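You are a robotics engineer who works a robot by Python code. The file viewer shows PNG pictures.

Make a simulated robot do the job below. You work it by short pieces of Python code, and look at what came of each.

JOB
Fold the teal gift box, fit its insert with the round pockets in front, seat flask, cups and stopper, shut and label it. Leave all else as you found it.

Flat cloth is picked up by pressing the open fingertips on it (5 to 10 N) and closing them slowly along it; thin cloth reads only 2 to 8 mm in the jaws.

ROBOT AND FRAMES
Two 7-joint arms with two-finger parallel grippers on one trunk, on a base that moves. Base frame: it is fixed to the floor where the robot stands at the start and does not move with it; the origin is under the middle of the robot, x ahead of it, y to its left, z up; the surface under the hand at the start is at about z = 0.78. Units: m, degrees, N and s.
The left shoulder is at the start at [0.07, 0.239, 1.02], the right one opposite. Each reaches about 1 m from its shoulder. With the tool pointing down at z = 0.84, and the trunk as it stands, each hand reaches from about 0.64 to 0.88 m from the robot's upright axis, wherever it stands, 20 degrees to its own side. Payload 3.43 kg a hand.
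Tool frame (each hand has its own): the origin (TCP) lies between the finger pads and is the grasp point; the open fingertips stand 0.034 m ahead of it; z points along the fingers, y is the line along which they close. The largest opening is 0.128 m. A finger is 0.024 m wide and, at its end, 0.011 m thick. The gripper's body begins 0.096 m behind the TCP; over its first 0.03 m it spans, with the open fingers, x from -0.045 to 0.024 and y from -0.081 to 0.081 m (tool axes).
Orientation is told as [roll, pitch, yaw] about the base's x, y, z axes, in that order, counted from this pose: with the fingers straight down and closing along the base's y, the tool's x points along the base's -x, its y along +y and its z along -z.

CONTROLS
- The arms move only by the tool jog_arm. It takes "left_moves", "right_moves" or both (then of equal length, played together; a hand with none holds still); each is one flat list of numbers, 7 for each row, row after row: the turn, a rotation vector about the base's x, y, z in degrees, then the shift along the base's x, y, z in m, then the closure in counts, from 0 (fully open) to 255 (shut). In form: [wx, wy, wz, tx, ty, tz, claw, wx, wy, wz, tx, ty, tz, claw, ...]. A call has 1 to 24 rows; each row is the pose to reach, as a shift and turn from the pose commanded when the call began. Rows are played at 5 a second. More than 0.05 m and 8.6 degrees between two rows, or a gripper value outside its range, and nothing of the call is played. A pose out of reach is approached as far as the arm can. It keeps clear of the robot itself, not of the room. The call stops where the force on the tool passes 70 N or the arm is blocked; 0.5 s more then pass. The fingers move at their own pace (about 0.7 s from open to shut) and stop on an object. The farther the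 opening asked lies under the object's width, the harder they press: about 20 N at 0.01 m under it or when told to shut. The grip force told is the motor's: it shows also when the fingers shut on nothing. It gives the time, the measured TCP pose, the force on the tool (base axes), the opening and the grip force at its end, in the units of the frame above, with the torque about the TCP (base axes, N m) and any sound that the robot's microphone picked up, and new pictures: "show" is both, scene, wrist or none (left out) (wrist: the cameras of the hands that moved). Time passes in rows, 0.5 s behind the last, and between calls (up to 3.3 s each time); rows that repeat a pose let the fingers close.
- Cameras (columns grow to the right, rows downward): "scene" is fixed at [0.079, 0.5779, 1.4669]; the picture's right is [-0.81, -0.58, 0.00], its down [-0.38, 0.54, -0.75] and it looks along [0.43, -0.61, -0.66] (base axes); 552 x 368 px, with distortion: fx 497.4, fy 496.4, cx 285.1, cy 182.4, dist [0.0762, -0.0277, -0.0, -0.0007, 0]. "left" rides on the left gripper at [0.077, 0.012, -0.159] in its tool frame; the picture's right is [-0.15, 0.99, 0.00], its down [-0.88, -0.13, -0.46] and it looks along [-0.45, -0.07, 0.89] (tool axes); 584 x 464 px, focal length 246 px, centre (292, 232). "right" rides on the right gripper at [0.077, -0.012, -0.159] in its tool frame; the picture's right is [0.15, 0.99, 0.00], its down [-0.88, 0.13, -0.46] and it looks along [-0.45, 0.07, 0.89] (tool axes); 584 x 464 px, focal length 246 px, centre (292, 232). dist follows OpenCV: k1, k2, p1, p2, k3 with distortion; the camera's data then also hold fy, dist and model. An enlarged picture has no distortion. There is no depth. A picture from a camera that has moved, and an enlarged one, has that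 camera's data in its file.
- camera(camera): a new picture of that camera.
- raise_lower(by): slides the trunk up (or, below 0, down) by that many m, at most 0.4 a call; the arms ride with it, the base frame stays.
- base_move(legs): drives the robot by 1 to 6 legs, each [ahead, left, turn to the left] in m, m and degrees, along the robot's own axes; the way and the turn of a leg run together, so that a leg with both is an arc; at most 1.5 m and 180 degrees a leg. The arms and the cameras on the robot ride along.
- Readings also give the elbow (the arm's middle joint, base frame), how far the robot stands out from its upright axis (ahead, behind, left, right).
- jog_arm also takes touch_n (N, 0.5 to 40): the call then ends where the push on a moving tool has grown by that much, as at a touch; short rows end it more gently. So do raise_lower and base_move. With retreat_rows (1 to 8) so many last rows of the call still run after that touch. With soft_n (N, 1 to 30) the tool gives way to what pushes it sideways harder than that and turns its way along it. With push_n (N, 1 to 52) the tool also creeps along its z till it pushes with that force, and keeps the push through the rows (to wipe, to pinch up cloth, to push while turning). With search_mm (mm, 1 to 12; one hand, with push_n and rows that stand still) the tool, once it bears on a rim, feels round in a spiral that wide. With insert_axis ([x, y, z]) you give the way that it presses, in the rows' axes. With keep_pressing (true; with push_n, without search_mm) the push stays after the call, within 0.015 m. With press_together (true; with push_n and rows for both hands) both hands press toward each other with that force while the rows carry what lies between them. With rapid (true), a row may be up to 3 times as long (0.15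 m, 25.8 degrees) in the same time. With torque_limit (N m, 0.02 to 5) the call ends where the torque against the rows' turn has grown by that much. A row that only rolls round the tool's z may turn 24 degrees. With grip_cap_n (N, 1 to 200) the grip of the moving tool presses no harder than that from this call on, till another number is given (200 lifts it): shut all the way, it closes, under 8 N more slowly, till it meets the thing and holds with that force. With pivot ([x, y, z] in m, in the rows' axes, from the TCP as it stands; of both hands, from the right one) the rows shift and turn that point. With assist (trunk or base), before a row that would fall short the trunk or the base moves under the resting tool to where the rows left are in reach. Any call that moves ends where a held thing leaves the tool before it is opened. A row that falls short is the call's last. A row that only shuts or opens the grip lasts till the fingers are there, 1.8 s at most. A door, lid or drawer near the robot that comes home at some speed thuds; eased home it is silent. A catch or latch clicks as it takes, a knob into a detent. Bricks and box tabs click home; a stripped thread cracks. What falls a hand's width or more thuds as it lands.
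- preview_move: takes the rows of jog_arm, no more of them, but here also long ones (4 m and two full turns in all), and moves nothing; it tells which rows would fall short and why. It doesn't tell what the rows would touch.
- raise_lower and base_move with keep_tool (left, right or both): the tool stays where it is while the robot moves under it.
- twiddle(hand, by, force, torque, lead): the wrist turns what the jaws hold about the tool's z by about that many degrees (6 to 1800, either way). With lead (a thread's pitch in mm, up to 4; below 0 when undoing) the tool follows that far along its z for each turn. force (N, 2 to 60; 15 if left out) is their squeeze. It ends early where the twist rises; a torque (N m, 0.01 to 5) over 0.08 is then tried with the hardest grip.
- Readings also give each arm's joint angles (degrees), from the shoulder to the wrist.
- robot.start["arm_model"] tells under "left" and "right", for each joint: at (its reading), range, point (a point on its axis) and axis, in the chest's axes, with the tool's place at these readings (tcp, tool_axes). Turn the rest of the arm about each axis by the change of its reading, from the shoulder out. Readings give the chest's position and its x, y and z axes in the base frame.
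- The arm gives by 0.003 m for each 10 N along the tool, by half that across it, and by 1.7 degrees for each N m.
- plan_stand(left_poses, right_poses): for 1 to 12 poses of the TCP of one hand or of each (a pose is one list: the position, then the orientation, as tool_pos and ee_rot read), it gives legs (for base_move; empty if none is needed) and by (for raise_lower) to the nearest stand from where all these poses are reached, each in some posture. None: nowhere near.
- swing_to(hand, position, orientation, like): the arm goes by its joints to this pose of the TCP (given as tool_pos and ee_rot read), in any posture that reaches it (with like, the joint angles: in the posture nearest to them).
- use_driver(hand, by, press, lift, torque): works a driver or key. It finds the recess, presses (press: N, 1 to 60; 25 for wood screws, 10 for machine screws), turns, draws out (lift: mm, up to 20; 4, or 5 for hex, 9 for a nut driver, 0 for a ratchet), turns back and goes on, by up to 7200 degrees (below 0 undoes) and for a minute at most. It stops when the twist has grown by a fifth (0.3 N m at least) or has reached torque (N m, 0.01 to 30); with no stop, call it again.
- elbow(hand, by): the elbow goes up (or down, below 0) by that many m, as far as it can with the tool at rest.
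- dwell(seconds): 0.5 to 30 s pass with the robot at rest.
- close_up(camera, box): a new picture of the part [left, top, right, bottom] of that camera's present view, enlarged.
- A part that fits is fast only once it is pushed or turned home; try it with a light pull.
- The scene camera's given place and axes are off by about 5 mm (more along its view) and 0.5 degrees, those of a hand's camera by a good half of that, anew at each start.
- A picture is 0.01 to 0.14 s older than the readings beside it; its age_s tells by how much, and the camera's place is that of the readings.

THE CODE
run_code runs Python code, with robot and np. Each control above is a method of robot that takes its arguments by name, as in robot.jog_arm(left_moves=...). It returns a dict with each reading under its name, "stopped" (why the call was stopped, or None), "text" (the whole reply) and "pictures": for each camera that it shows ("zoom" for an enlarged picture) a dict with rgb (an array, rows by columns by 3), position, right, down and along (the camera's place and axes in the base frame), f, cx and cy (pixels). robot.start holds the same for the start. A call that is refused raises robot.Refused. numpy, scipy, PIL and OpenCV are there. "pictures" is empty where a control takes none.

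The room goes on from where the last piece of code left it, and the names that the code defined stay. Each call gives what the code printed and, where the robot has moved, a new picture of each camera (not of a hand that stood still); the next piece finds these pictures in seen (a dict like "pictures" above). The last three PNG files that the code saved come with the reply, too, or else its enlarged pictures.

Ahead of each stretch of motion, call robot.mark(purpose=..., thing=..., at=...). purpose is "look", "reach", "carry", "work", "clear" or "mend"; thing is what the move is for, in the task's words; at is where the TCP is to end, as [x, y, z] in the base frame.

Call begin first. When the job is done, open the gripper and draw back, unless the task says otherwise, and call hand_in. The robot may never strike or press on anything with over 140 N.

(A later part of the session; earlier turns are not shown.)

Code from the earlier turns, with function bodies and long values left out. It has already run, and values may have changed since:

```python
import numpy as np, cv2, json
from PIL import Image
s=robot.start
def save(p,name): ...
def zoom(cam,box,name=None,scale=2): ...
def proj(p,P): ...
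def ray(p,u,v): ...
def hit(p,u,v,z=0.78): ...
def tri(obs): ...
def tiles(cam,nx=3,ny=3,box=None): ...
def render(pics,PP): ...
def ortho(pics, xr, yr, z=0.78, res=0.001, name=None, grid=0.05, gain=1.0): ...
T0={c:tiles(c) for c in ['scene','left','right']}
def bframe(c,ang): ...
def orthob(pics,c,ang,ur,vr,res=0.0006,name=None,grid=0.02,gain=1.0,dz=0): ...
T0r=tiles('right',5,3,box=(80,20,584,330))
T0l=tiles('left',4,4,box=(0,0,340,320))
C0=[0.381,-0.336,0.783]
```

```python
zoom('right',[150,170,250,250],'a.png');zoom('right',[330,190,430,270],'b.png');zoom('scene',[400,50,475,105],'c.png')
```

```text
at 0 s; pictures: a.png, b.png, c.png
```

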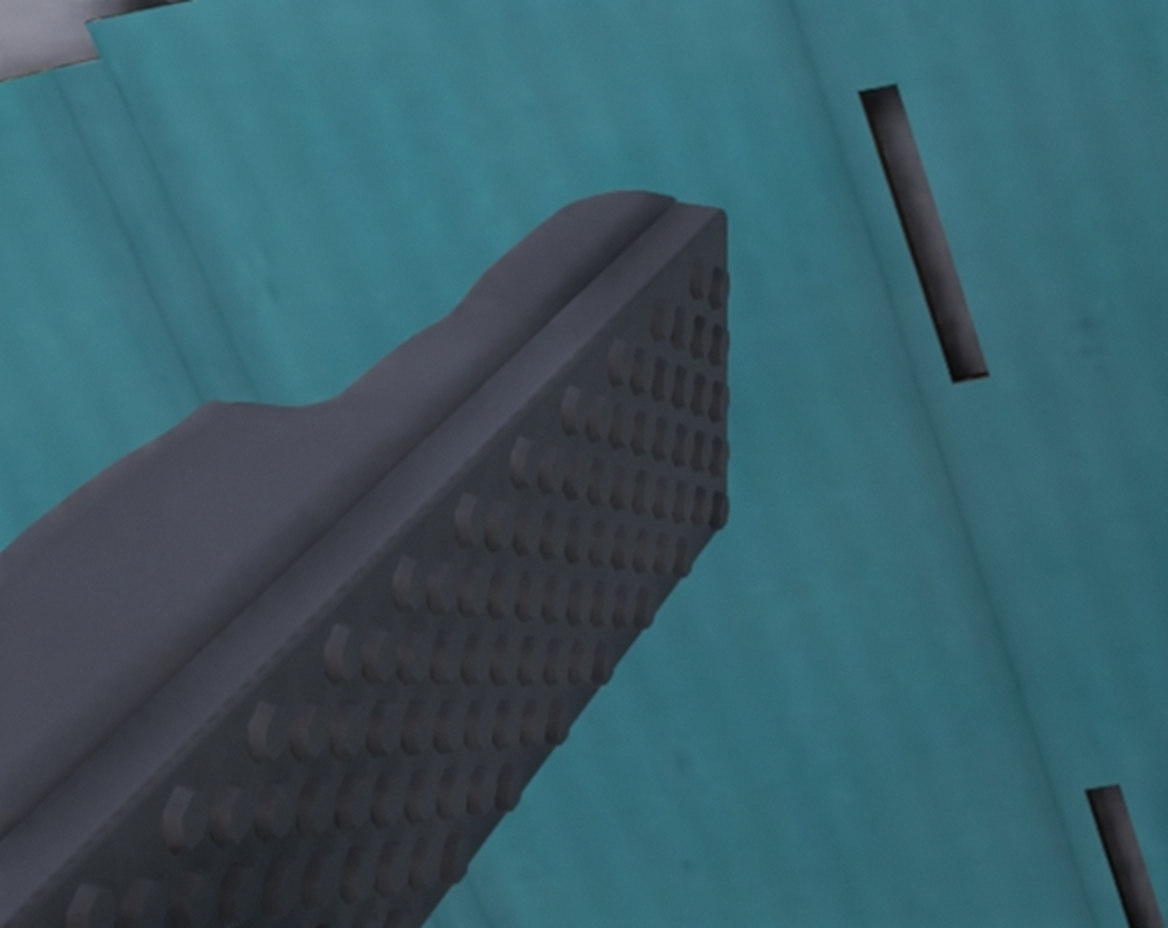

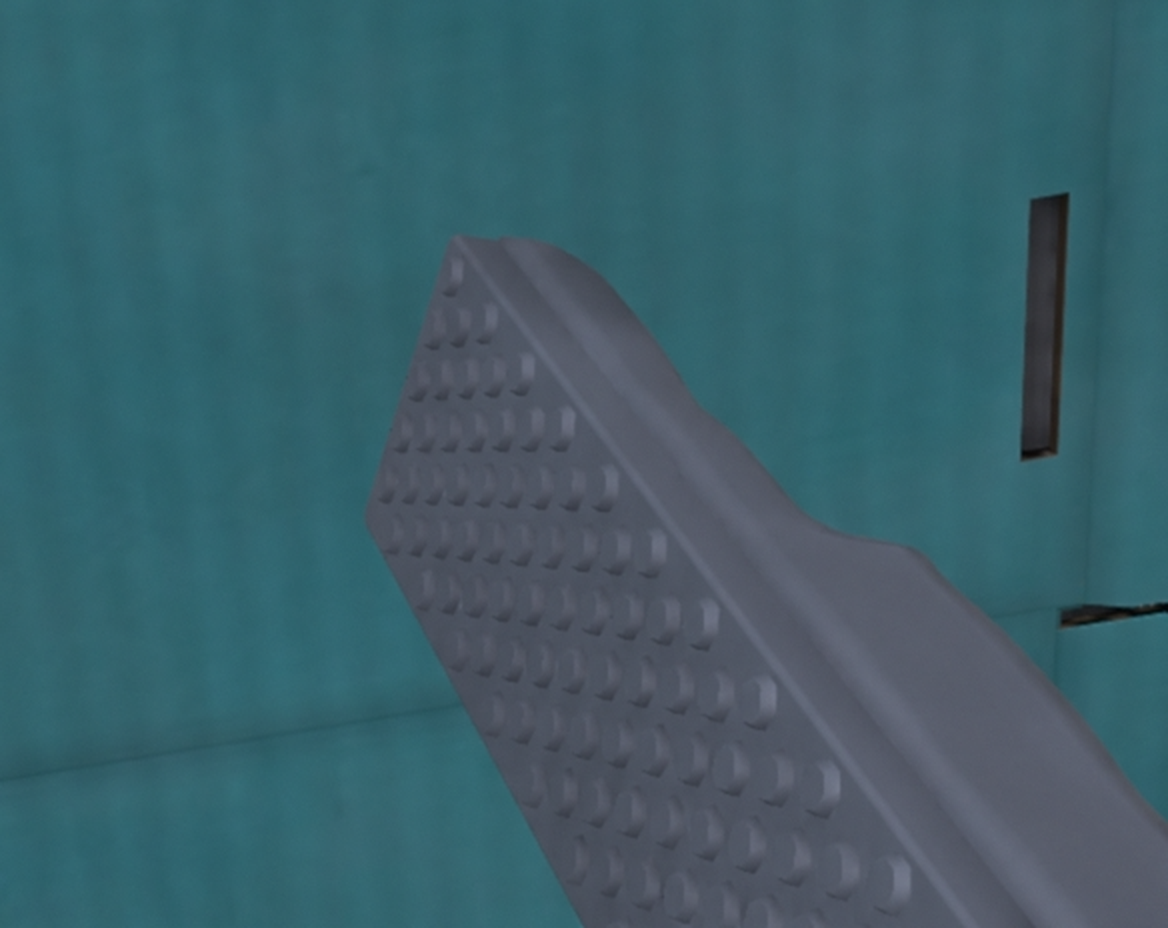

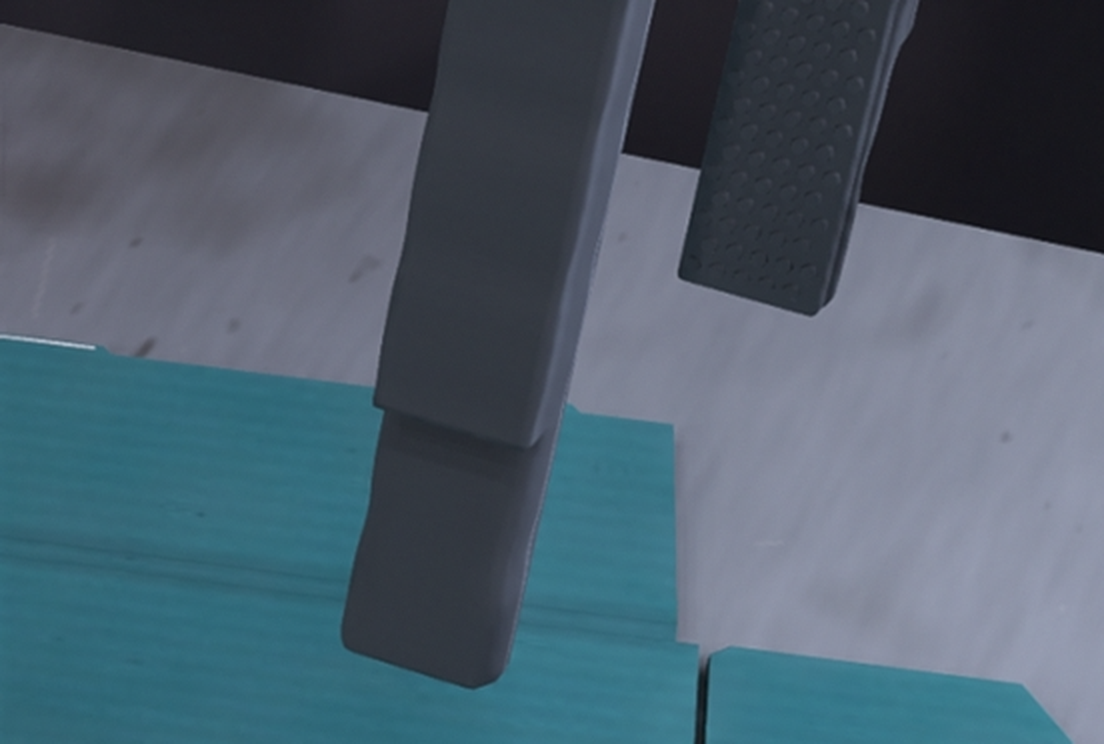

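```python
from scipy.spatial.transform import Rotation as Rot
from scipy.optimize import least_squares
R0=np.diag([-1.,1,-1])
def rpy2R(rpy): return Rot.from_euler('xyz',rpy,degrees=True).as_matrix()@R0
def R2rpy(R): return Rot.from_matrix(R@R0.T).as_euler('xyz',degrees=True)
AM=robot.start['arm_model']
def rod(a,t):
    a=np.asarray(a,float);a=a/np.linalg.norm(a);K=np.array([[0,-a[2],a[1]],[a[2],0,-a[0]],[-a[1],a[0],0]])
    return np.eye(3)+np.sin(t)*K+(1-np.cos(t))*K@K
def fk(h,q,chest=None,pts=False):
    m=AM[h];R=np.eye(3);t=np.zeros(3);P=[];A=[]
    for i in range(7):
        p=np.array(m['point'][i]);P.append(R@p+t);A.append(R@np.array(m['axis'][i]))
        Ri=rod(m['axis'][i],np.radians(q[i]-m['at'][i]))
        t=t+R@(p-Ri@p);R=R@Ri
    tcp=R@np.array(m['tcp'])+t; Rt=R@np.array(m['tool_axes']).T
    if chest is not None:
        cp,cR=chest; tcp=cR@tcp+cp;Rt=cR@Rt;P=[cR@p+cp for p in P];A=[cR@a for a in A]
    return (tcp,Rt,np.array(P),np.array(A)) if pts else (tcp,Rt)
def chest_of(r): return np.array(r['chest position']),np.array(r['chest axes']).T
for h in ['left','right']:
    t,R,P,A=fk(h,s[h+'_joint angles'],chest_of(s),True);print(h,t,R2rpy(R),s[h+'_tool_pos']);print(P.round(3))
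S0=s['pictures']
# slot centres via box-frame ortho readings -> rays
c,eu,ev=bframe(C0,19.5)
def bpt(u,v): return c+eu*u/1000+ev*v/1000
def rays_tri(lst):
    A=np.zeros((3,3));b=np.zeros(3)
    for o,P in lst:
        d=(P-o)/np.linalg.norm(P-o);M=np.eye(3)-np.outer(d,d);A+=M;b+=M@o
    return np.linalg.solve(A,b)
for r_,l_,s_ in [((45.5,126.5),(45,131),(54,132)),((45.7,-128),(46,-121),(57,-121))]:
    print(rays_tri([(S0['right']['position'],bpt(*r_)),(S0['left']['position'],bpt(*l_))]),rays_tri([(S0['right']['position'],bpt(*r_)),(S0['scene']['position'],bpt(*s_))]),rays_tri([(S0['left']['position'],bpt(*l_)),(S0['scene']['position'],bpt(*s_))]))
# fingertips seen vs predicted
for h in ['left','right']:
    R=rpy2R(s[h+'_ee_rot']);t=np.array(s[h+'_tool_pos'])
    for sy in (1,-1):
        for sx in (1,-1):
            P=t+R@np.array([sx*0.012,sy*0.064,0.034]); print(h,sx,sy,proj(S0[h],P)[0].round(1),proj(S0['scene'],P)[0].round(1))
print('blue corner',tri([(S0['scene'],506,101),(S0['right'],75,56)]))
print('table corner',hit(S0['scene'],509,73))
for z in (0.15,0.25,0.35): print('base side',z,hit(S0['right'],340,54,z),hit(S0['right'],347,2,z),hit(S0['right'],530,65,z),hit(S0['right'],540,5,z))
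print('edge',hit(S0['right'],2,63),hit(S0['right'],290,65),hit(S0['right'],580,67))
print('flask',hit(S0['scene'],382,60), 'stopper',hit(S0['scene'],174,341))
```

```text
left [ 0.54411023 -0.0845566   1.00928113] [-0.04282854 -0.11183572 -0.03332377] [0.5482, -0.086, 1.0076]
[[ 0.07   0.163  1.02 ]
 [ 0.07   0.239  1.02 ]
 [ 0.194  0.246  1.054]
 [ 0.482  0.232  1.142]
 [ 0.523  0.134  1.18 ]
 [ 0.544 -0.084  1.245]
 [ 0.544 -0.084  1.19 ]]
right [ 0.34231113 -0.38988537  0.94787413] [-0.10659229 -0.15053459  0.01468084] [0.3459, -0.3923, 0.945]
[[ 0.07  -0.164  1.02 ]
 [ 0.07  -0.24   1.02 ]
 [ 0.1   -0.365  1.016]
 [ 0.195 -0.651  1.027]
 [ 0.258 -0.579  1.087]
 [ 0.342 -0.389  1.184]
 [ 0.342 -0.39   1.129]]
[ 0.38081766 -0.19917588  0.78086623] [ 0.38659502 -0.19775883  0.77829051] [ 0.38386401 -0.19328601  0.78690654]
[ 0.46639145 -0.44031785  0.77966465] [ 0.4769081  -0.4428583   0.77313136] [ 0.46715915 -0.4185984   0.79532741]
left 1 1 [366.9 185. ] [271.7 110. ]
left -1 1 [367.2 212.3] [261.  105.7]
left 1 -1 [213.2 206.7] [311.   80.4]
left -1 -1 [221.1 231.9] [300.7  76.8]
right 1 1 [368.  208.5] [439.8  99.8]
right -1 1 [360.3 233.4] [428.8  96.3]
right 1 -1 [215.3 186.6] [463.2  74.1]
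right -1 -1 [215.  213.7] [452.7  71. ]
blue corner (array([ 0.25674598, -0.64959498,  0.76991692]), [0.003716604766876556, 0.0037166047668765858])
table corner [ 0.29541981 -0.77433399  0.78      ]
base side 0.15 [ 0.09717322 -0.27332056  0.15      ] [-0.02877272 -0.28245492  0.15      ] [0.03499022 0.3429793  0.15      ] [-0.10660007  0.28583928  0.15      ]
base side 0.25 [ 0.11500289 -0.28694763  0.25      ] [ 0.00224086 -0.29512582  0.25      ] [0.05932915 0.26483847 0.25      ] [-0.06743959  0.21367983  0.25      ]
base side 0.35 [ 0.13283255 -0.30057471  0.35      ] [ 0.03325444 -0.30779671  0.35      ] [0.08366808 0.18669765 0.35      ] [-0.02827911  0.14152037  0.35      ]
edge [ 0.27211425 -0.72471303  0.78      ] [ 0.22733509 -0.41140467  0.78      ] [ 0.18187325 -0.09341049  0.78      ]
flask [ 0.61178102 -0.64754611  0.78      ] stopper [0.45576205 0.34002272 0.78      ]
at 0 s; pictures: none, as the robot has not moved
```

```python
BOX={'c':np.array([0.380,-0.335,0.781]),'ang':19.5}
def BR(): return rod([0,0,1],np.radians(BOX['ang']))
def B(u,v,w): return BOX['c']+BR()@np.array([u,v,w],float)/1000
def toB(P): return (np.asarray(P)-BOX['c'])@BR()*1000
def rv(ax,deg): return rod({'u':[1,0,0],'v':[0,1,0],'w':[0,0,1]}[ax],np.radians(deg))
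def ori(yaw=0,lu=0,lv=0):
    # tool down, yawed in box frame; top of the hand leaning toward +u by lu, toward +v by lv
    return BR()@rv('u',-lv)@rv('v',lu)@rv('w',yaw)@R0
def tcp_from(P,R,loc=(0,0,0.034)): return np.asarray(P)-R@np.asarray(loc,float)
def ik(h,pos,R,chest,q0,wq=0.002,qpref=None):
    rg=np.array(AM[h]['range']);lo,hi=rg[:,0]+1,rg[:,1]-1
    q0=np.clip(np.array(q0,float),lo+0.01,hi-0.01); qp=q0 if qpref is None else np.array(qpref)
    mid=(lo+hi)/2;half=(hi-lo)/2
    def f(q):
        t,Rt=fk(h,q,chest)
        return np.concatenate([(t-pos)*100,Rot.from_matrix(Rt@R.T).as_rotvec()*20,wq*(q-qp)/10,0.05*((q-mid)/half)**5])
    r=least_squares(f,q0,bounds=(lo,hi),max_nfev=60)
    e=f(r.x);return r.x,np.linalg.norm(e[:3])/100,np.degrees(np.linalg.norm(e[3:6])/20),float(np.min(np.minimum(r.x-rg[:,0],rg[:,1]-r.x)))
def chest_at(x,y,hd,dz):
    Rz=rod([0,0,1],np.radians(hd));return np.array([x,y,0])+Rz@np.array([0.0066,-0.002,1.0194+dz]),Rz
def tests():
    T=[]
    for h,sg in (('left',1),('right',-1)):
        T+=[(h,'hold',B(0,sg*60,0),ori(0,0,sg*20)),(h,'hold90',B(0,sg*60,0),ori(-sg*90,0,sg*20)),
            (h,'front',B(-170,sg*100,0),ori(-sg*90,-25,sg*10)),(h,'front2',B(-70,sg*100,50),ori(-sg*90,-10,sg*15)),
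            (h,'backear',B(130,sg*200,0),ori(0,0,0)),(h,'back',B(170,sg*100,20),ori(-sg*90,20,sg*50)),
            (h,'side',B(0,sg*240,0),ori(0,0,0)),(h,'side45',B(0,sg*170,20),ori(0,0,sg*45)),(h,'sidetop',B(0,sg*120,160),ori(0,0,sg*20)),(h,'inner',B(0,sg*100,10),ori(0,0,-sg*10)),
            (h,'lidtop',B(87,sg*80,300),ori(-sg*90,0,sg*30))]
    T+=[('left','insert',np.array([0.27,0.26,0.8]),ori(-100)),('left','stopper',np.array([0.456,0.34,0.8]),ori(-20)),
        ('right','flask',np.array([0.61,-0.65,0.88]),ori(90,0,-60)),('right','label',np.array([0.66,-0.52,0.85]),ori(90-35,-75,0))]
    return T
QN={h:ik(h,np.array([0.5,sg*0.15,0.9]),R0,chest_at(0,0,0,0.15),s[h+'_joint angles'])[0] for h,sg in (('left',1),('right',-1))}
print(QN)
for st in [(0,0,0,0.2),(-0.08,-0.3,8,0.1),(-0.08,-0.3,8,0.2),(-0.08,-0.3,8,0.3),(-0.15,-0.33,8,0.2)]:
    ch=chest_at(*st);out=[]
    for h,n,P,R in tests():
        q,ep,er,mg=ik(h,tcp_from(P,R),R,ch,QN[h])
        out.append('%s-%s:%s'%(h[0],n,('%d'%mg if ep<0.003 and er<2 else 'X')))
    print(st,' '.join(out))
print(hit(S0['scene'],530,28,0.77),hit(S0['scene'],551,115,0.77))
```

```text
{'left': array([ 92.17358499,  38.05181727, -98.77348536, 121.62116187,
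       -92.26249778,  82.91143542, -96.42252335]), 'right': array([ 90.7307458 ,  38.18546491, -97.03898268, 121.61180285,
       -92.74991   ,  84.00485593, -96.48072031])}
(0, 0, 0, 0.2) l-hold:12 l-hold90:11 l-front:X l-front2:1 l-backear:25 l-back:13 l-side:18 l-side45:1 l-sidetop:15 l-inner:1 l-lidtop:24 r-hold:3 r-hold90:X r-front:X r-front2:X r-backear:3 r-back:X r-side:1 r-side45:X r-sidetop:1 r-inner:14 r-lidtop:X l-insert:X l-stopper:19 r-flask:X r-label:X
(-0.08, -0.3, 8, 0.1) l-hold:16 l-hold90:16 l-front:X l-front2:X l-backear:31 l-back:1 l-side:7 l-side45:3 l-sidetop:9 l-inner:28 l-lidtop:1 r-hold:18 r-hold90:X r-front:X r-front2:X r-backear:34 r-back:X r-side:23 r-side45:6 r-sidetop:21 r-inner:16 r-lidtop:X l-insert:X l-stopper:X r-flask:X r-label:X
(-0.08, -0.3, 8, 0.2) l-hold:22 l-hold90:22 l-front:3 l-front2:3 l-backear:36 l-back:1 l-side:12 l-side45:12 l-sidetop:8 l-inner:31 l-lidtop:1 r-hold:24 r-hold90:X r-front:X r-front2:X r-backear:34 r-back:X r-side:28 r-side45:3 r-sidetop:20 r-inner:21 r-lidtop:X l-insert:X l-stopper:X r-flask:X r-label:X
(-0.08, -0.3, 8, 0.3) l-hold:31 l-hold90:24 l-front:10 l-front2:12 l-backear:42 l-back:1 l-side:22 l-side45:24 l-sidetop:12 l-inner:31 l-lidtop:2 r-hold:34 r-hold90:X r-front:X r-front2:1 r-backear:31 r-back:X r-side:36 r-side45:X r-sidetop:23 r-inner:29 r-lidtop:X l-insert:X l-stopper:X r-flask:X r-label:X
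(-0.15, -0.33, 8, 0.2) l-hold:32 l-hold90:13 l-front:4 l-front2:10 l-backear:39 l-back:1 l-side:23 l-side45:23 l-sidetop:19 l-inner:32 l-lidtop:X r-hold:37 r-hold90:X r-front:X r-front2:X r-backear:25 r-back:X r-side:34 r-side45:2 r-sidetop:33 r-inner:33 r-lidtop:X l-insert:X l-stopper:X r-flask:X r-label:X
[ 0.33462901 -1.11421774  0.77      ] [ 0.15197364 -0.64402222  0.77      ]
at 0 s; pictures: none, as the robot has not moved
```

```python
LAST={'r':robot.start}
def show(r,full=False):
    LAST['r']=r
    if full: print(r['text']);return r
    print('t',r['time_s'],'stopped:',r['stopped'])
    for h in ('left','right'):
        if h+'_tool_pos' in r:
            R=rpy2R(r[h+'_ee_rot']);tip=np.array(r[h+'_tool_pos'])+R[:,2]*0.034
            print(' ',h,'tcp',r[h+'_tool_pos'],'rot',r[h+'_ee_rot'],'tipB',toB(tip).round(1),'F_B',(np.array(r[h+'_wrist_force'])@BR()).round(1),'w',r[h+'_gripper_width'],'g',r[h+'_grasp_force'],'q',np.round(r[h+'_joint angles']).astype(int).tolist())
    known=('time_s','left_','right_','trunk travel','robot x','stands out','chest')
    for l in r['text'].split('\n'):
        if l.strip() and not l.startswith(known): print('  >',l)
    return r
robot.mark(purpose='reach',thing='teal gift box blank',at=[0.55,-0.09,1.25])
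r=show(robot.raise_lower(by=0.25),True)
```

```text
time_s: 3.5
left_tool_pos: [0.5476, -0.0859, 1.256]
left_ee_rot: [0.1, 0.0, 0.0]
left_wrist_force: [-0.4, -0.7, -0.5]
left_wrist_torque: [-0.03, 0.01, 0.01]
left_gripper_width: 0.1279
left_grasp_force: 0.2
left_joint angles: [105.4, 3.3, -75.4, 83.9, -75.8, 106.5, -95.4]
left_elbow: [0.4816, 0.2347, 1.3898]
right_tool_pos: [0.345, -0.3918, 1.1955]
right_ee_rot: [0.0, 0.1, -0.1]
right_wrist_force: [0.3, -0.3, 0.4]
right_wrist_torque: [-0.01, 0.02, 0.02]
right_gripper_width: 0.128
right_grasp_force: 0.2
right_joint angles: [83.0, 76.6, -46.7, 137.1, -62.7, 115.1, -114.0]
right_elbow: [0.1937, -0.6486, 1.2789]
trunk travel left (down, up): [-0.75, 0.19]
robot x, y, heading: [-0.0032, -0.0003, -0.3]
stands out: [0.594, 0.299, 0.307, 0.732]
chest position: [0.0039, -0.0018, 1.269]
chest axes: [[1.0, 0.0, -0.0031], [0.0, 1.0, 0.0018], [0.0031, -0.0018, 1.0]]
at 4 s; pictures: scene, right, left
```

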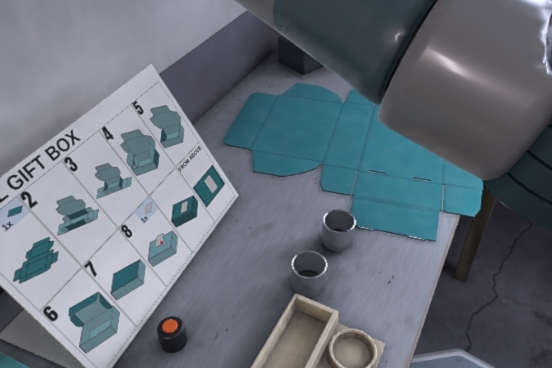

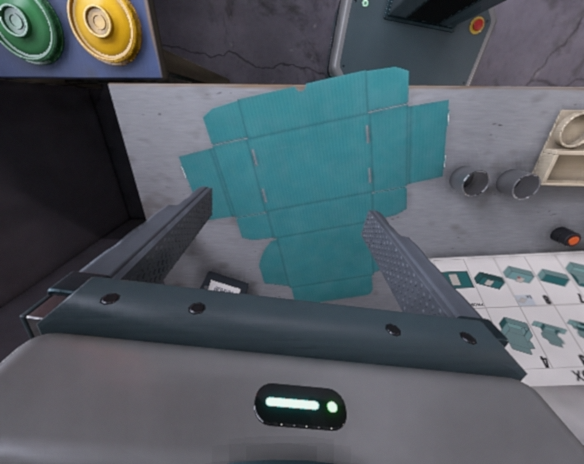

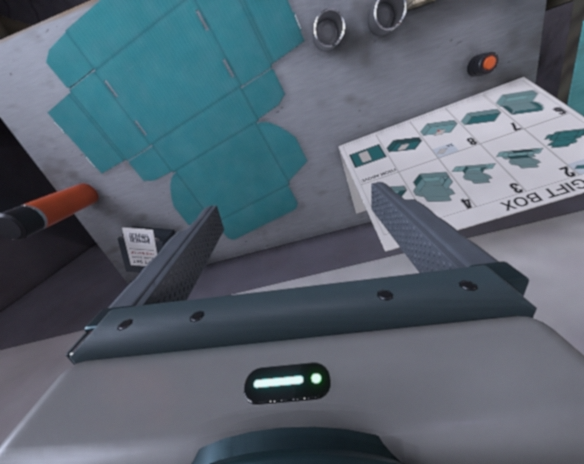

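```python
T1={'scene':tiles('scene',4,4),'left':tiles('left',5,3,box=(0,0,584,300)),'right':tiles('right',5,3,box=(0,0,584,320))}
S1=dict(seen)
zoom('scene',[115,85,240,215],'a.png');zoom('right',[440,90,584,260],'b.png');
ortho(T1['left'],(0.1,0.95),(-0.8,0.6),res=0.00115,name='c.png',gain=1.3)
```

```text
at 4 s; pictures: a.png, b.png, c.png
```

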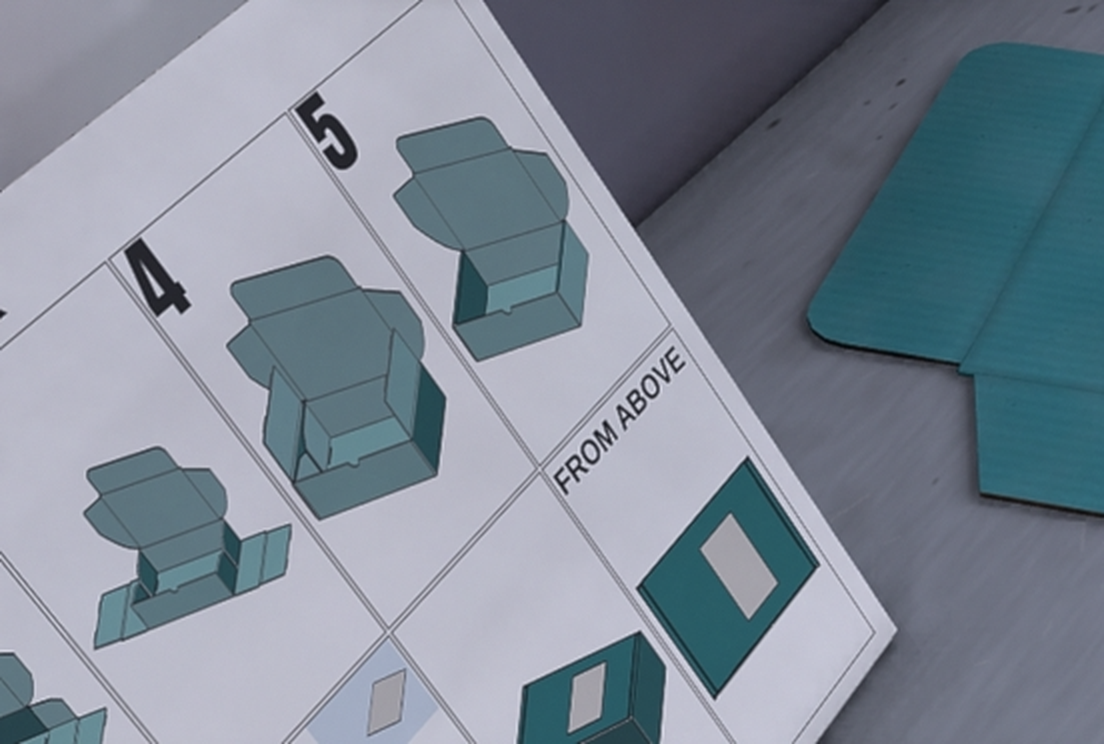

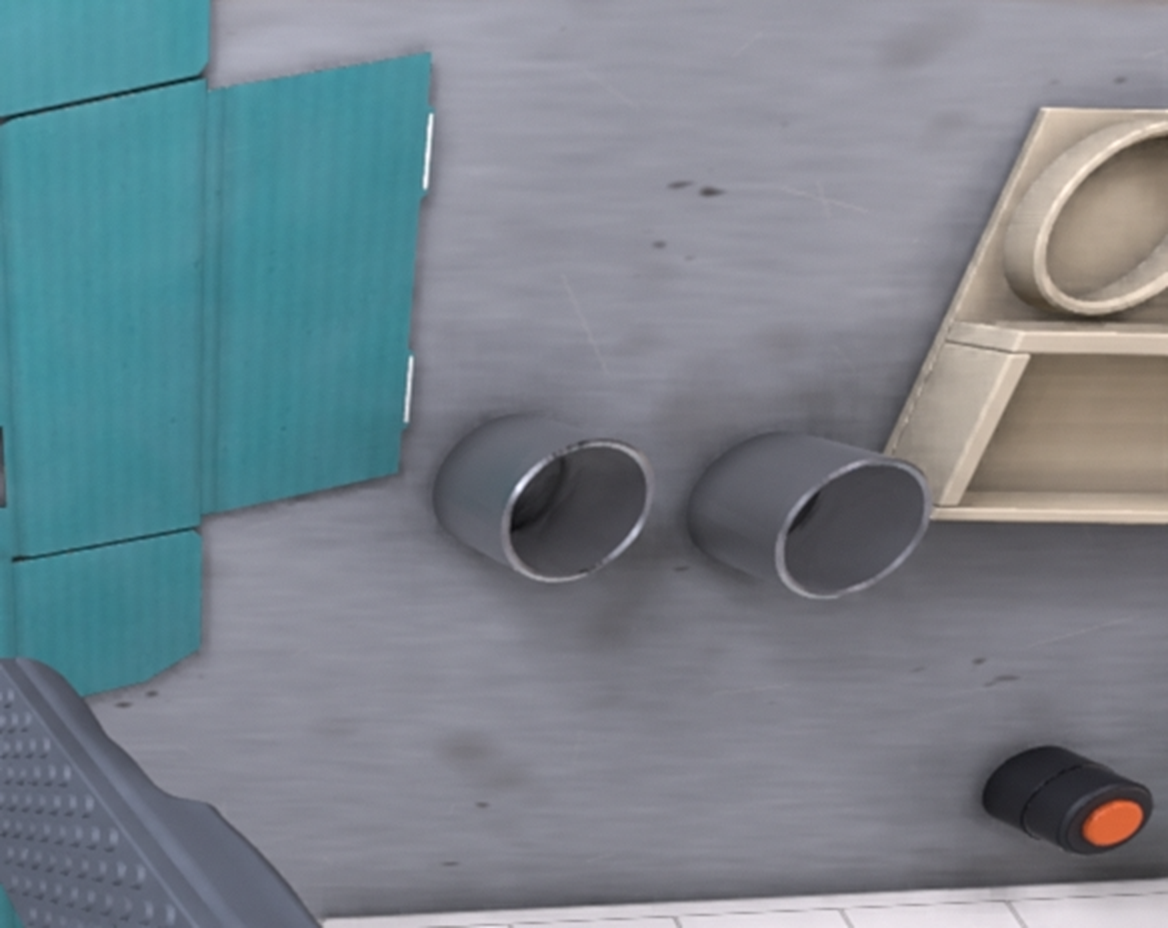

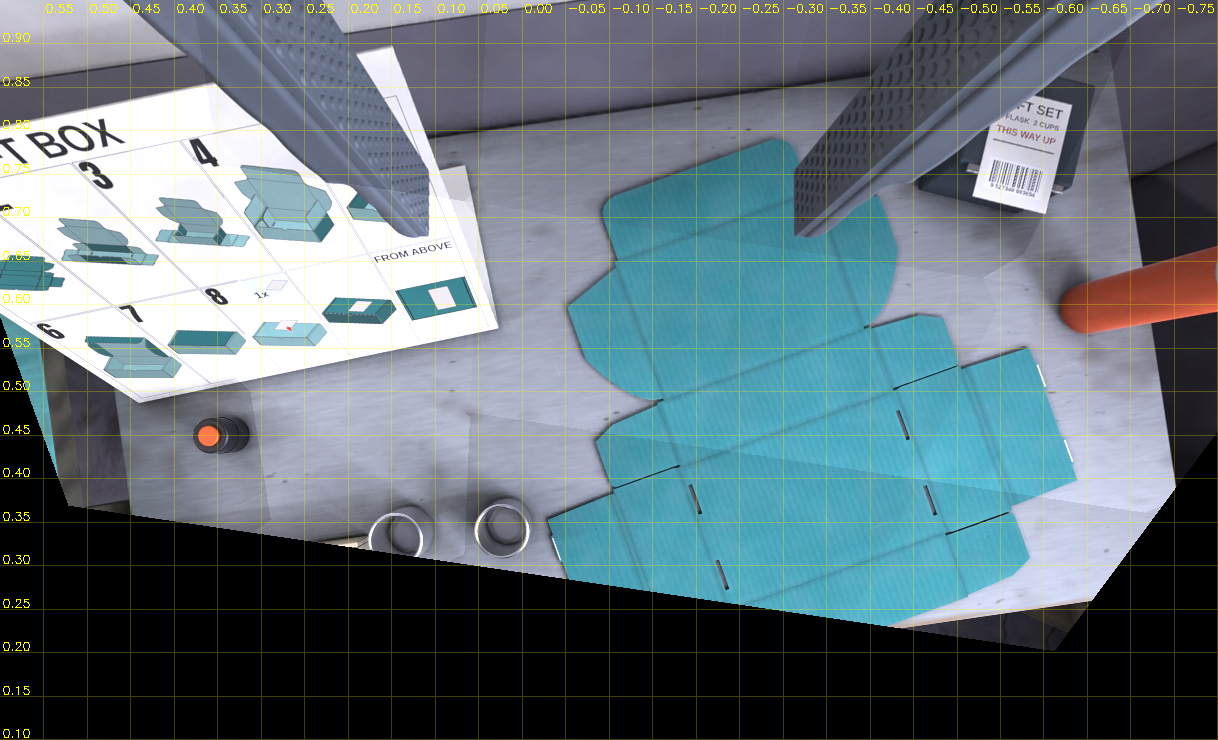

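```python
zoom('scene',[170,140,240,215],'a.png')
z=zoom('right',[0,0,400,290]); im=(255*(np.asarray(z['rgb'])/255.)**0.5).astype(np.uint8); Image.fromarray(im).resize((1168,928),Image.LANCZOS).save('b.png')
zoom('scene',[240,190,420,368],'c.png')
```

```text
at 4 s; pictures: a.png, b.png, c.png
```

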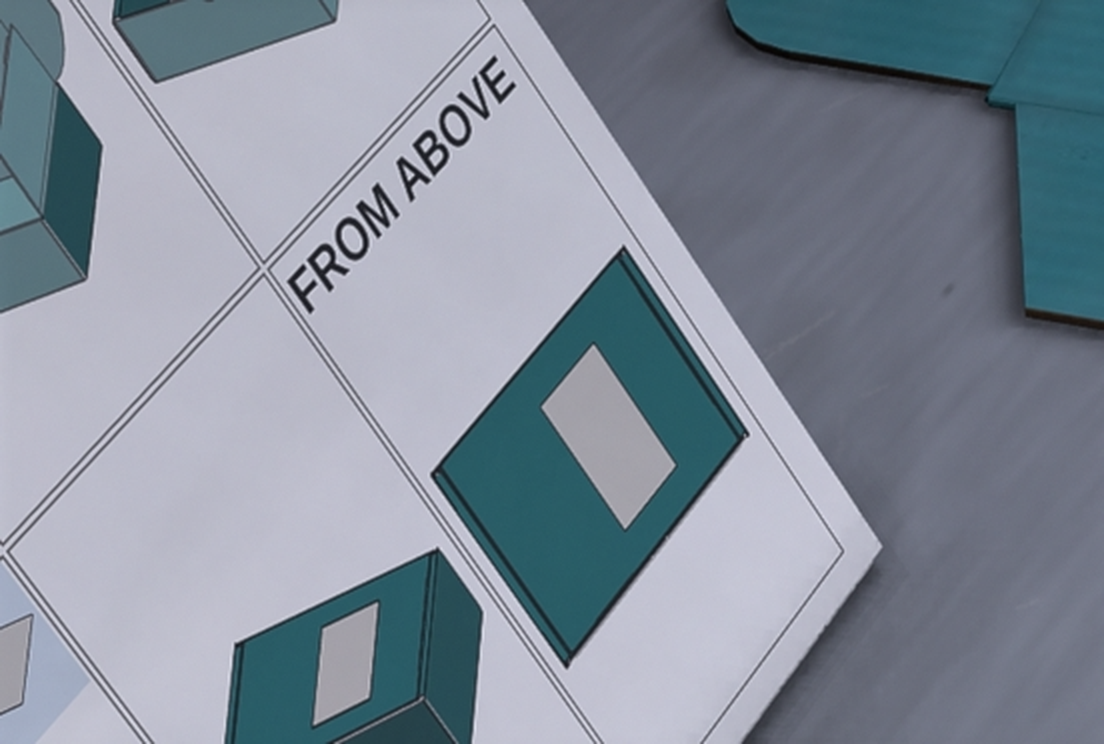

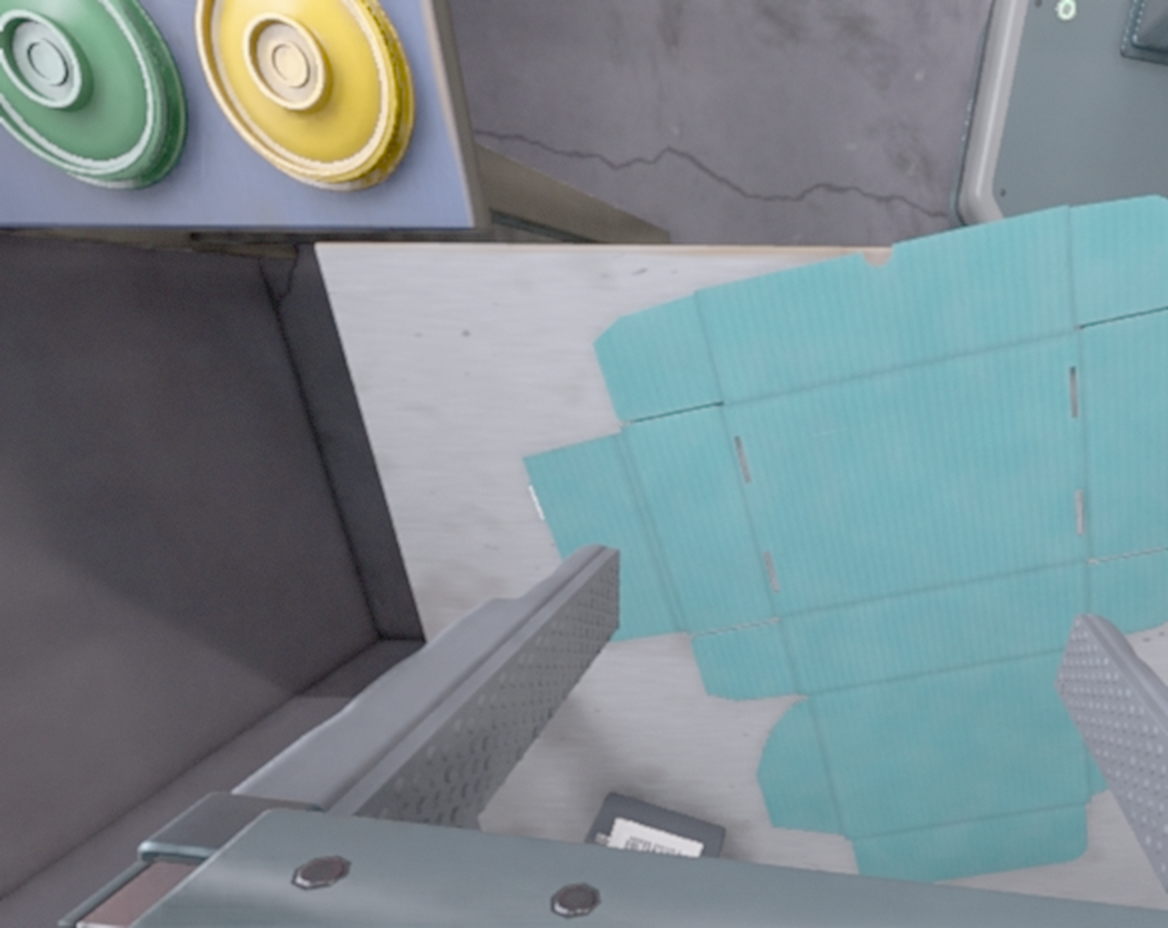

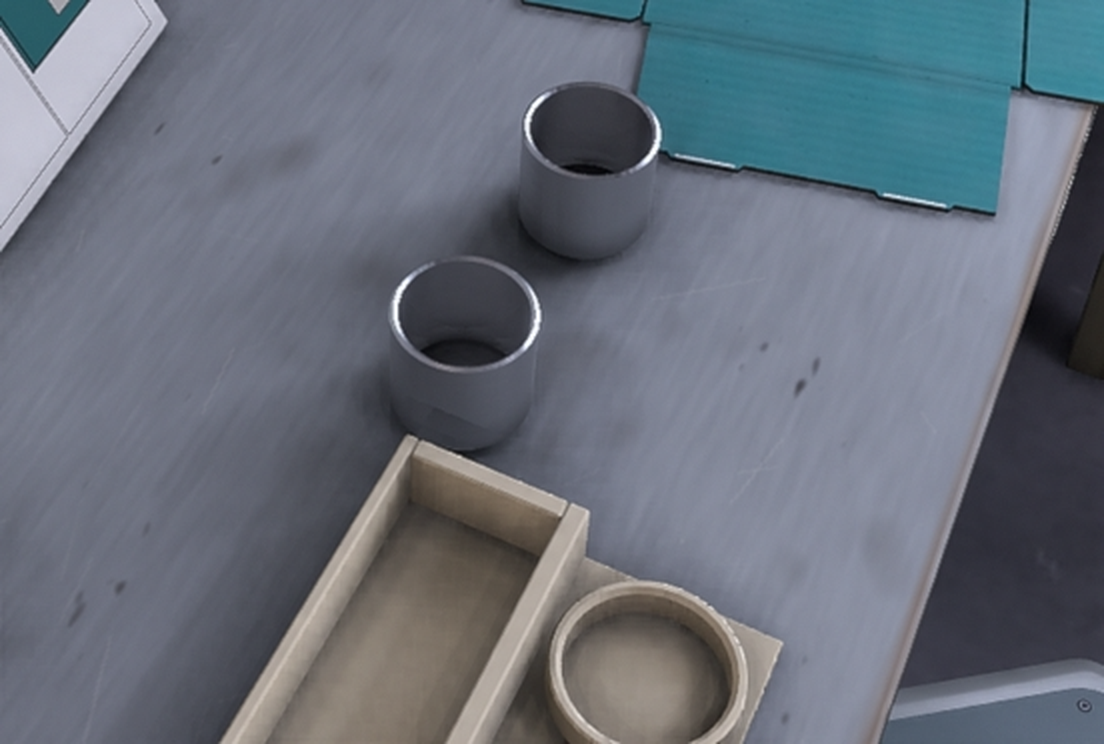

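```python
zl=zoom('scene',[170,140,240,215])
# corners in the 2x picture: back-left, back-right, front-right, front-left
src=np.array([[431,472],[624,246],[749,435],[567,667]],np.float32)
dst=np.array([[0,0],[270,0],[270,176],[0,176]],np.float32)
H=cv2.getPerspectiveTransform(src,dst)
lab=np.array([[[541,407],[594,343],[677,465],[625,531]]],np.float32)
print(cv2.perspectiveTransform(lab,H)-[135,88])
im=cv2.resize(np.asarray(zl['rgb']).astype(np.uint8),None,fx=2,fy=2,interpolation=cv2.INTER_CUBIC)
M=np.array([[3,0,100],[0,3,100],[0,0,1.]])@H
Image.fromarray(cv2.warpPerspective(im,M,(1010,730))).save('a.png')
k=400/1168*1.0
zz=robot.close_up(camera='right',box=[0,0,400,290])['pictures']['zoom']
for u,v in [(380,637),(280,300)]: print('wall foot',hit(zz,u/2,v/2,0.0),hit(zz,u/2,v/2,0.1))
print('blue',hit(zz,475/2,226/2,0.77),hit(zz,425/2,2,0.77),'leg foot',hit(zz,668/2,236/2,0))
print('base',hit(zz,955/2,205/2,0.15),hit(zz,993/2,2,0.15),hit(zz,955/2,205/2,0.25),hit(zz,993/2,2,0.25))
```

```text
[[[-18.65319824 -56.06256866]
  [ 57.45132446 -56.54644966]
  [ 58.36448669  56.75801086]
  [-19.02073669  57.10084534]]]
wall foot [ 1.00108575 -1.27604343  0.        ] [ 0.94703055 -1.21168649  0.1       ]
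wall foot [ 0.39166603 -1.348694    0.        ] [ 0.38259642 -1.27897421  0.1       ]
blue [ 0.25499256 -0.66897547  0.77      ] [ 0.14010777 -0.6889186   0.77      ] leg foot [ 0.20549538 -0.71139807  0.        ]
base [ 0.11585214 -0.27806649  0.15      ] [-0.10218743 -0.275303    0.15      ] [ 0.12854807 -0.28853661  0.25      ] [-0.07139243 -0.28600251  0.25      ]
at 4 s; pictures: a.png
```

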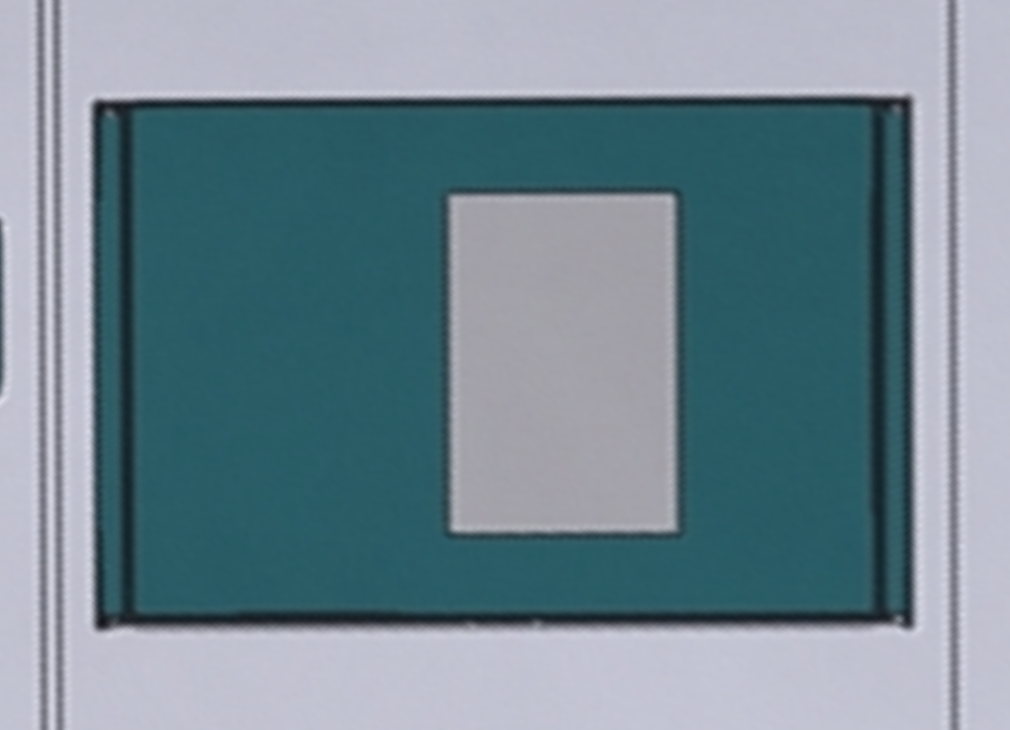

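```python
robot.mark(purpose='reach',thing='teal gift box blank',at=[0.46,-0.34,1.256])
r=show(robot.base_move(legs=[[-0.119,-0.323,8.3]]),True)
```

```text
time_s: 6.7
left_tool_pos: [0.4606, -0.3336, 1.257]
left_ee_rot: [0.0, 0.1, 8.5]
left_wrist_force: [0.3, 1.1, 0.1]
left_wrist_torque: [-0.01, 0.0, 0.02]
left_gripper_width: 0.1279
left_grasp_force: 0.1
left_joint angles: [105.5, 3.3, -75.4, 83.8, -75.8, 106.6, -95.4]
left_elbow: [0.3474, -0.029, 1.3931]
right_tool_pos: [0.306, -0.6657, 1.1969]
right_ee_rot: [0.1, 0.2, 8.6]
right_wrist_force: [0.4, 0.4, -0.4]
right_wrist_torque: [-0.03, -0.04, 0.0]
right_gripper_width: 0.128
right_grasp_force: 0.0
right_joint angles: [83.1, 76.5, -46.6, 137.1, -62.5, 115.3, -113.8]
right_elbow: [0.1964, -0.9436, 1.278]
trunk travel left (down, up): [-0.749, 0.191]
robot x, y, heading: [-0.0993, -0.3326, 8.2]
stands out: [0.595, 0.299, 0.307, 0.732]
chest position: [-0.0895, -0.3312, 1.2694]
chest axes: [[0.9888, 0.1492, -0.0037], [-0.1492, 0.9888, 0.0015], [0.0039, -0.0009, 1.0]]
at 7 s; pictures: scene, right, left
```

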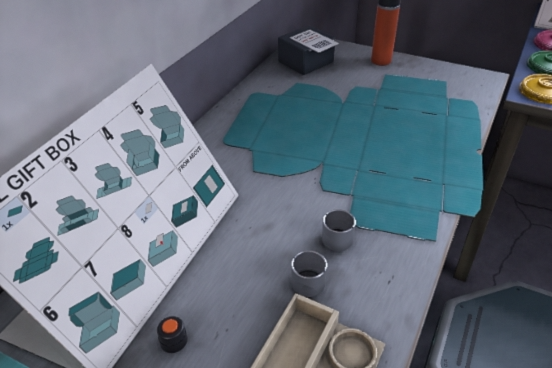

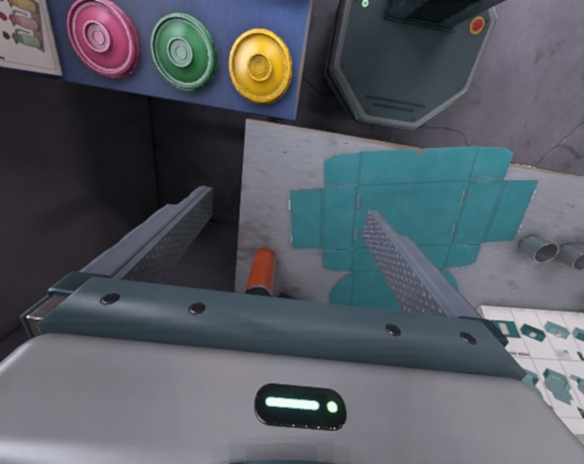

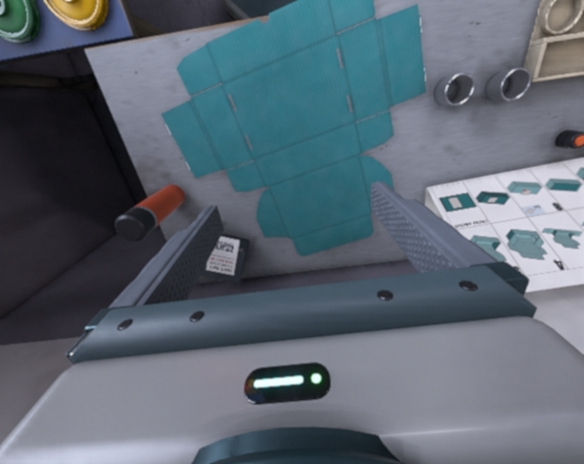

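```python
T2={'scene':tiles('scene',5,4),'left':tiles('left',5,3,box=(0,0,584,300)),'right':tiles('right',4,3,box=(220,100,584,320))}
S2=dict(seen)
def teal(img):
    f=img.astype(np.float32); return np.clip(((f[...,1]+f[...,2])/2-f[...,0])/(f.sum(-1)/3+20)*2,0,1)
feats=[(45.5,127),(-46.5,127),(45.5,-127),(-46.5,-127),(-158,0),(-148,212),(-148,-212),(147,212),(147,-212),(82,295),(-82,295),(82,-295),(-82,-295),(300,190),(300,-190),(395,110),(395,-110),(165,125),(165,-125),(-87,213),(-87,-213)]
views=[('right',T0r),('left',T0l),('left',T1['left']),('right',T1['right']),('left',T2['left']),('right',T2['right']),('scene',T2['scene'])]
def patch(pics,u,v,half,res=0.4):
    g=np.arange(-half,half+1e-6,res);U,V=np.meshgrid(u-g,v-g,indexing='ij')
    PP=BOX['c']+np.stack([U,V,0*U],-1)@BR().T/1000
    return render(pics,PP)
obs=[]
for fi,(u,v) in enumerate(feats):
    hs=22 if fi<4 else 18
    ref=patch(T2['left'],u,v,hs); tr=teal(ref)
    row=[]
    for vi,(cam,pics) in enumerate(views):
        im=patch(pics,u,v,hs+18)
        m=cv2.matchTemplate(teal(im),tr,cv2.TM_CCOEFF_NORMED);_,mx,_,loc=cv2.minMaxLoc(m)
        du=-(loc[1]-45)*0.4;dv=-(loc[0]-45)*0.4
        if mx>(0.7 if fi<4 else 0.93) and max(abs(du),abs(dv))<17 and (im.sum(-1)==0).mean()<0.05:
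            obs.append((fi,vi,B(u+du,v+dv,0)));row.append('%5.1f,%5.1f'%(du,dv))
        else: row.append('     -     ')
    print((u,v),' | '.join(row))
```

```text
(45.5, 127)   4.0, -2.0 |   1.6,  1.2 |  -0.8,  1.2 |   6.4, -3.6 |   0.0,  0.0 |   6.4, -1.2 |  11.2,  0.0
(-46.5, 127)   2.8, -2.0 |      -      |      -      |   6.0, -3.6 |   0.0,  0.0 |   5.2, -1.6 |  10.8, -1.6
(45.5, -127)   3.6, -5.2 |   2.0,  0.8 |  -0.8,  1.2 |   5.6, -6.0 |   0.0,  0.0 |   6.0, -4.0 |  14.0, -1.2
(-46.5, -127)   2.4, -4.8 |      -      |  -1.2,  0.8 |   4.8, -5.2 |   0.0,  0.0 |   4.4, -3.6 |  13.2, -2.8
(-158, 0)   2.0, -3.2 |      -      |      -      |   4.8, -4.0 |      -      |   4.0, -2.4 |  11.2, -4.0
(-148, 212)      -      |      -      |      -      |      -      |      -      |      -      |      -     
(-148, -212)   1.6, -5.2 |      -      |  -1.6,  0.8 |   4.4, -5.2 |   0.0,  0.0 |   3.6, -4.0 |  13.6, -4.0
(147, 212)   6.0, -0.4 |   2.4,  1.6 |  -0.4,  1.6 |   8.0, -2.8 |   0.0,  0.0 |   7.6,  0.0 |  11.6,  2.8
(147, -212)      -      |   2.8,  1.6 |  -0.8,  1.2 |   6.8, -7.2 |   0.0,  0.0 |   6.8, -4.8 |  14.8,  1.2
(82, 295)   4.8,  0.0 |      -      |  -0.8,  2.0 |   7.2, -2.4 |   0.0,  0.0 |   6.8,  0.4 |  -4.4,  2.4
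(-82, 295)      -      |      -      |      -      |   6.0, -2.8 |      -      |   5.2, -0.4 |   9.2, -1.2
(82, -295)      -      |      -      |  -0.4,  1.2 |      -      |   0.0,  0.0 |   5.6, -5.6 |  15.6, -0.4
(-82, -295)   2.0, -6.8 |      -      |  -1.2,  0.8 |   4.4, -6.4 |   0.0,  0.0 |   4.0, -4.8 |  14.8, -3.6
(300, 190)      -      |      -      |      -      |      -      |   0.0,  0.0 |      -      |      -     
(300, -190)      -      |      -      |  -1.6,  1.6 |   9.2, -8.0 |   0.0,  0.0 |      -      |  15.6,  4.4
(395, 110)      -      |   2.8,  2.4 |   0.4,  2.0 |  12.4, -4.0 |   0.0,  0.0 |      -      |  13.2,  7.6
(395, -110)      -      |      -      |   0.0,  2.0 |      -      |   0.0,  0.0 |      -      |  14.8,  6.8
(165, 125)      -      |   2.8,  1.6 |  -0.4,  2.0 |      -      |   0.0,  0.0 |      -      |  12.4,  3.6
(165, -125)      -      |   2.8,  1.6 |  -0.4,  1.2 |   7.2, -6.0 |   0.0,  0.0 |   7.2, -3.2 |  14.4,  3.2
(-87, 213)   2.8, -1.6 |      -      |      -      |   6.0, -3.2 |      -      |   4.8, -1.2 |   9.6, -1.6
(-87, -213)   2.0, -5.6 |      -      |  -1.2,  0.8 |   4.4, -5.6 |   0.0,  0.0 |   4.0, -4.4 |  14.4, -2.8
at 7 s; pictures: 176_zoom.png, 177_zoom.png, 178_zoom.png
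```

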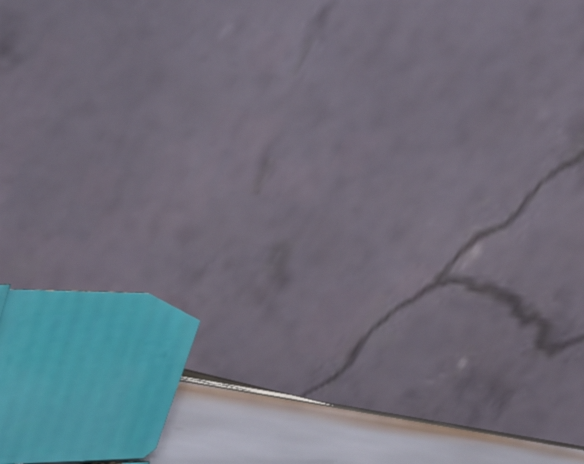

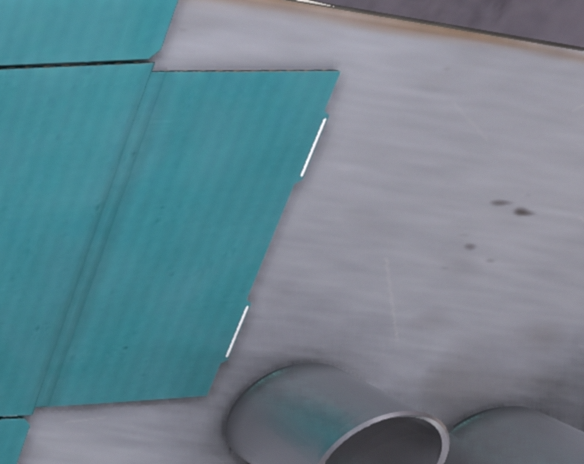

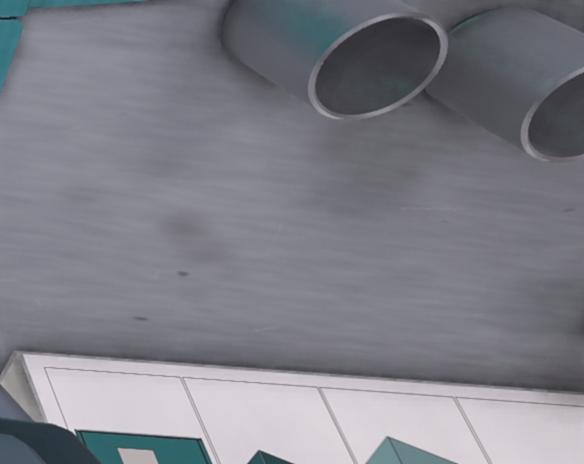

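```python
zA=zoom('left',[180,190,250,250],'a.png');zB=zoom('left',[340,165,410,225],'b.png')
zC=zoom('right',[180,170,250,230],'c.png');zD=zoom('right',[340,195,410,255],'d.png')
a=np.hstack([np.asarray(z['rgb']) for z in (zA,zB)]);b=np.hstack([np.asarray(z['rgb']) for z in (zC,zD)])
import os
for f in 'bcd': os.remove(f+'.png')
Image.fromarray(np.clip(np.vstack([a,b])*1.5,0,255).astype(np.uint8)).save('a.png');print(zA['rgb'].shape)
```

```text
(464, 584, 3)
at 7 s; pictures: a.png
```

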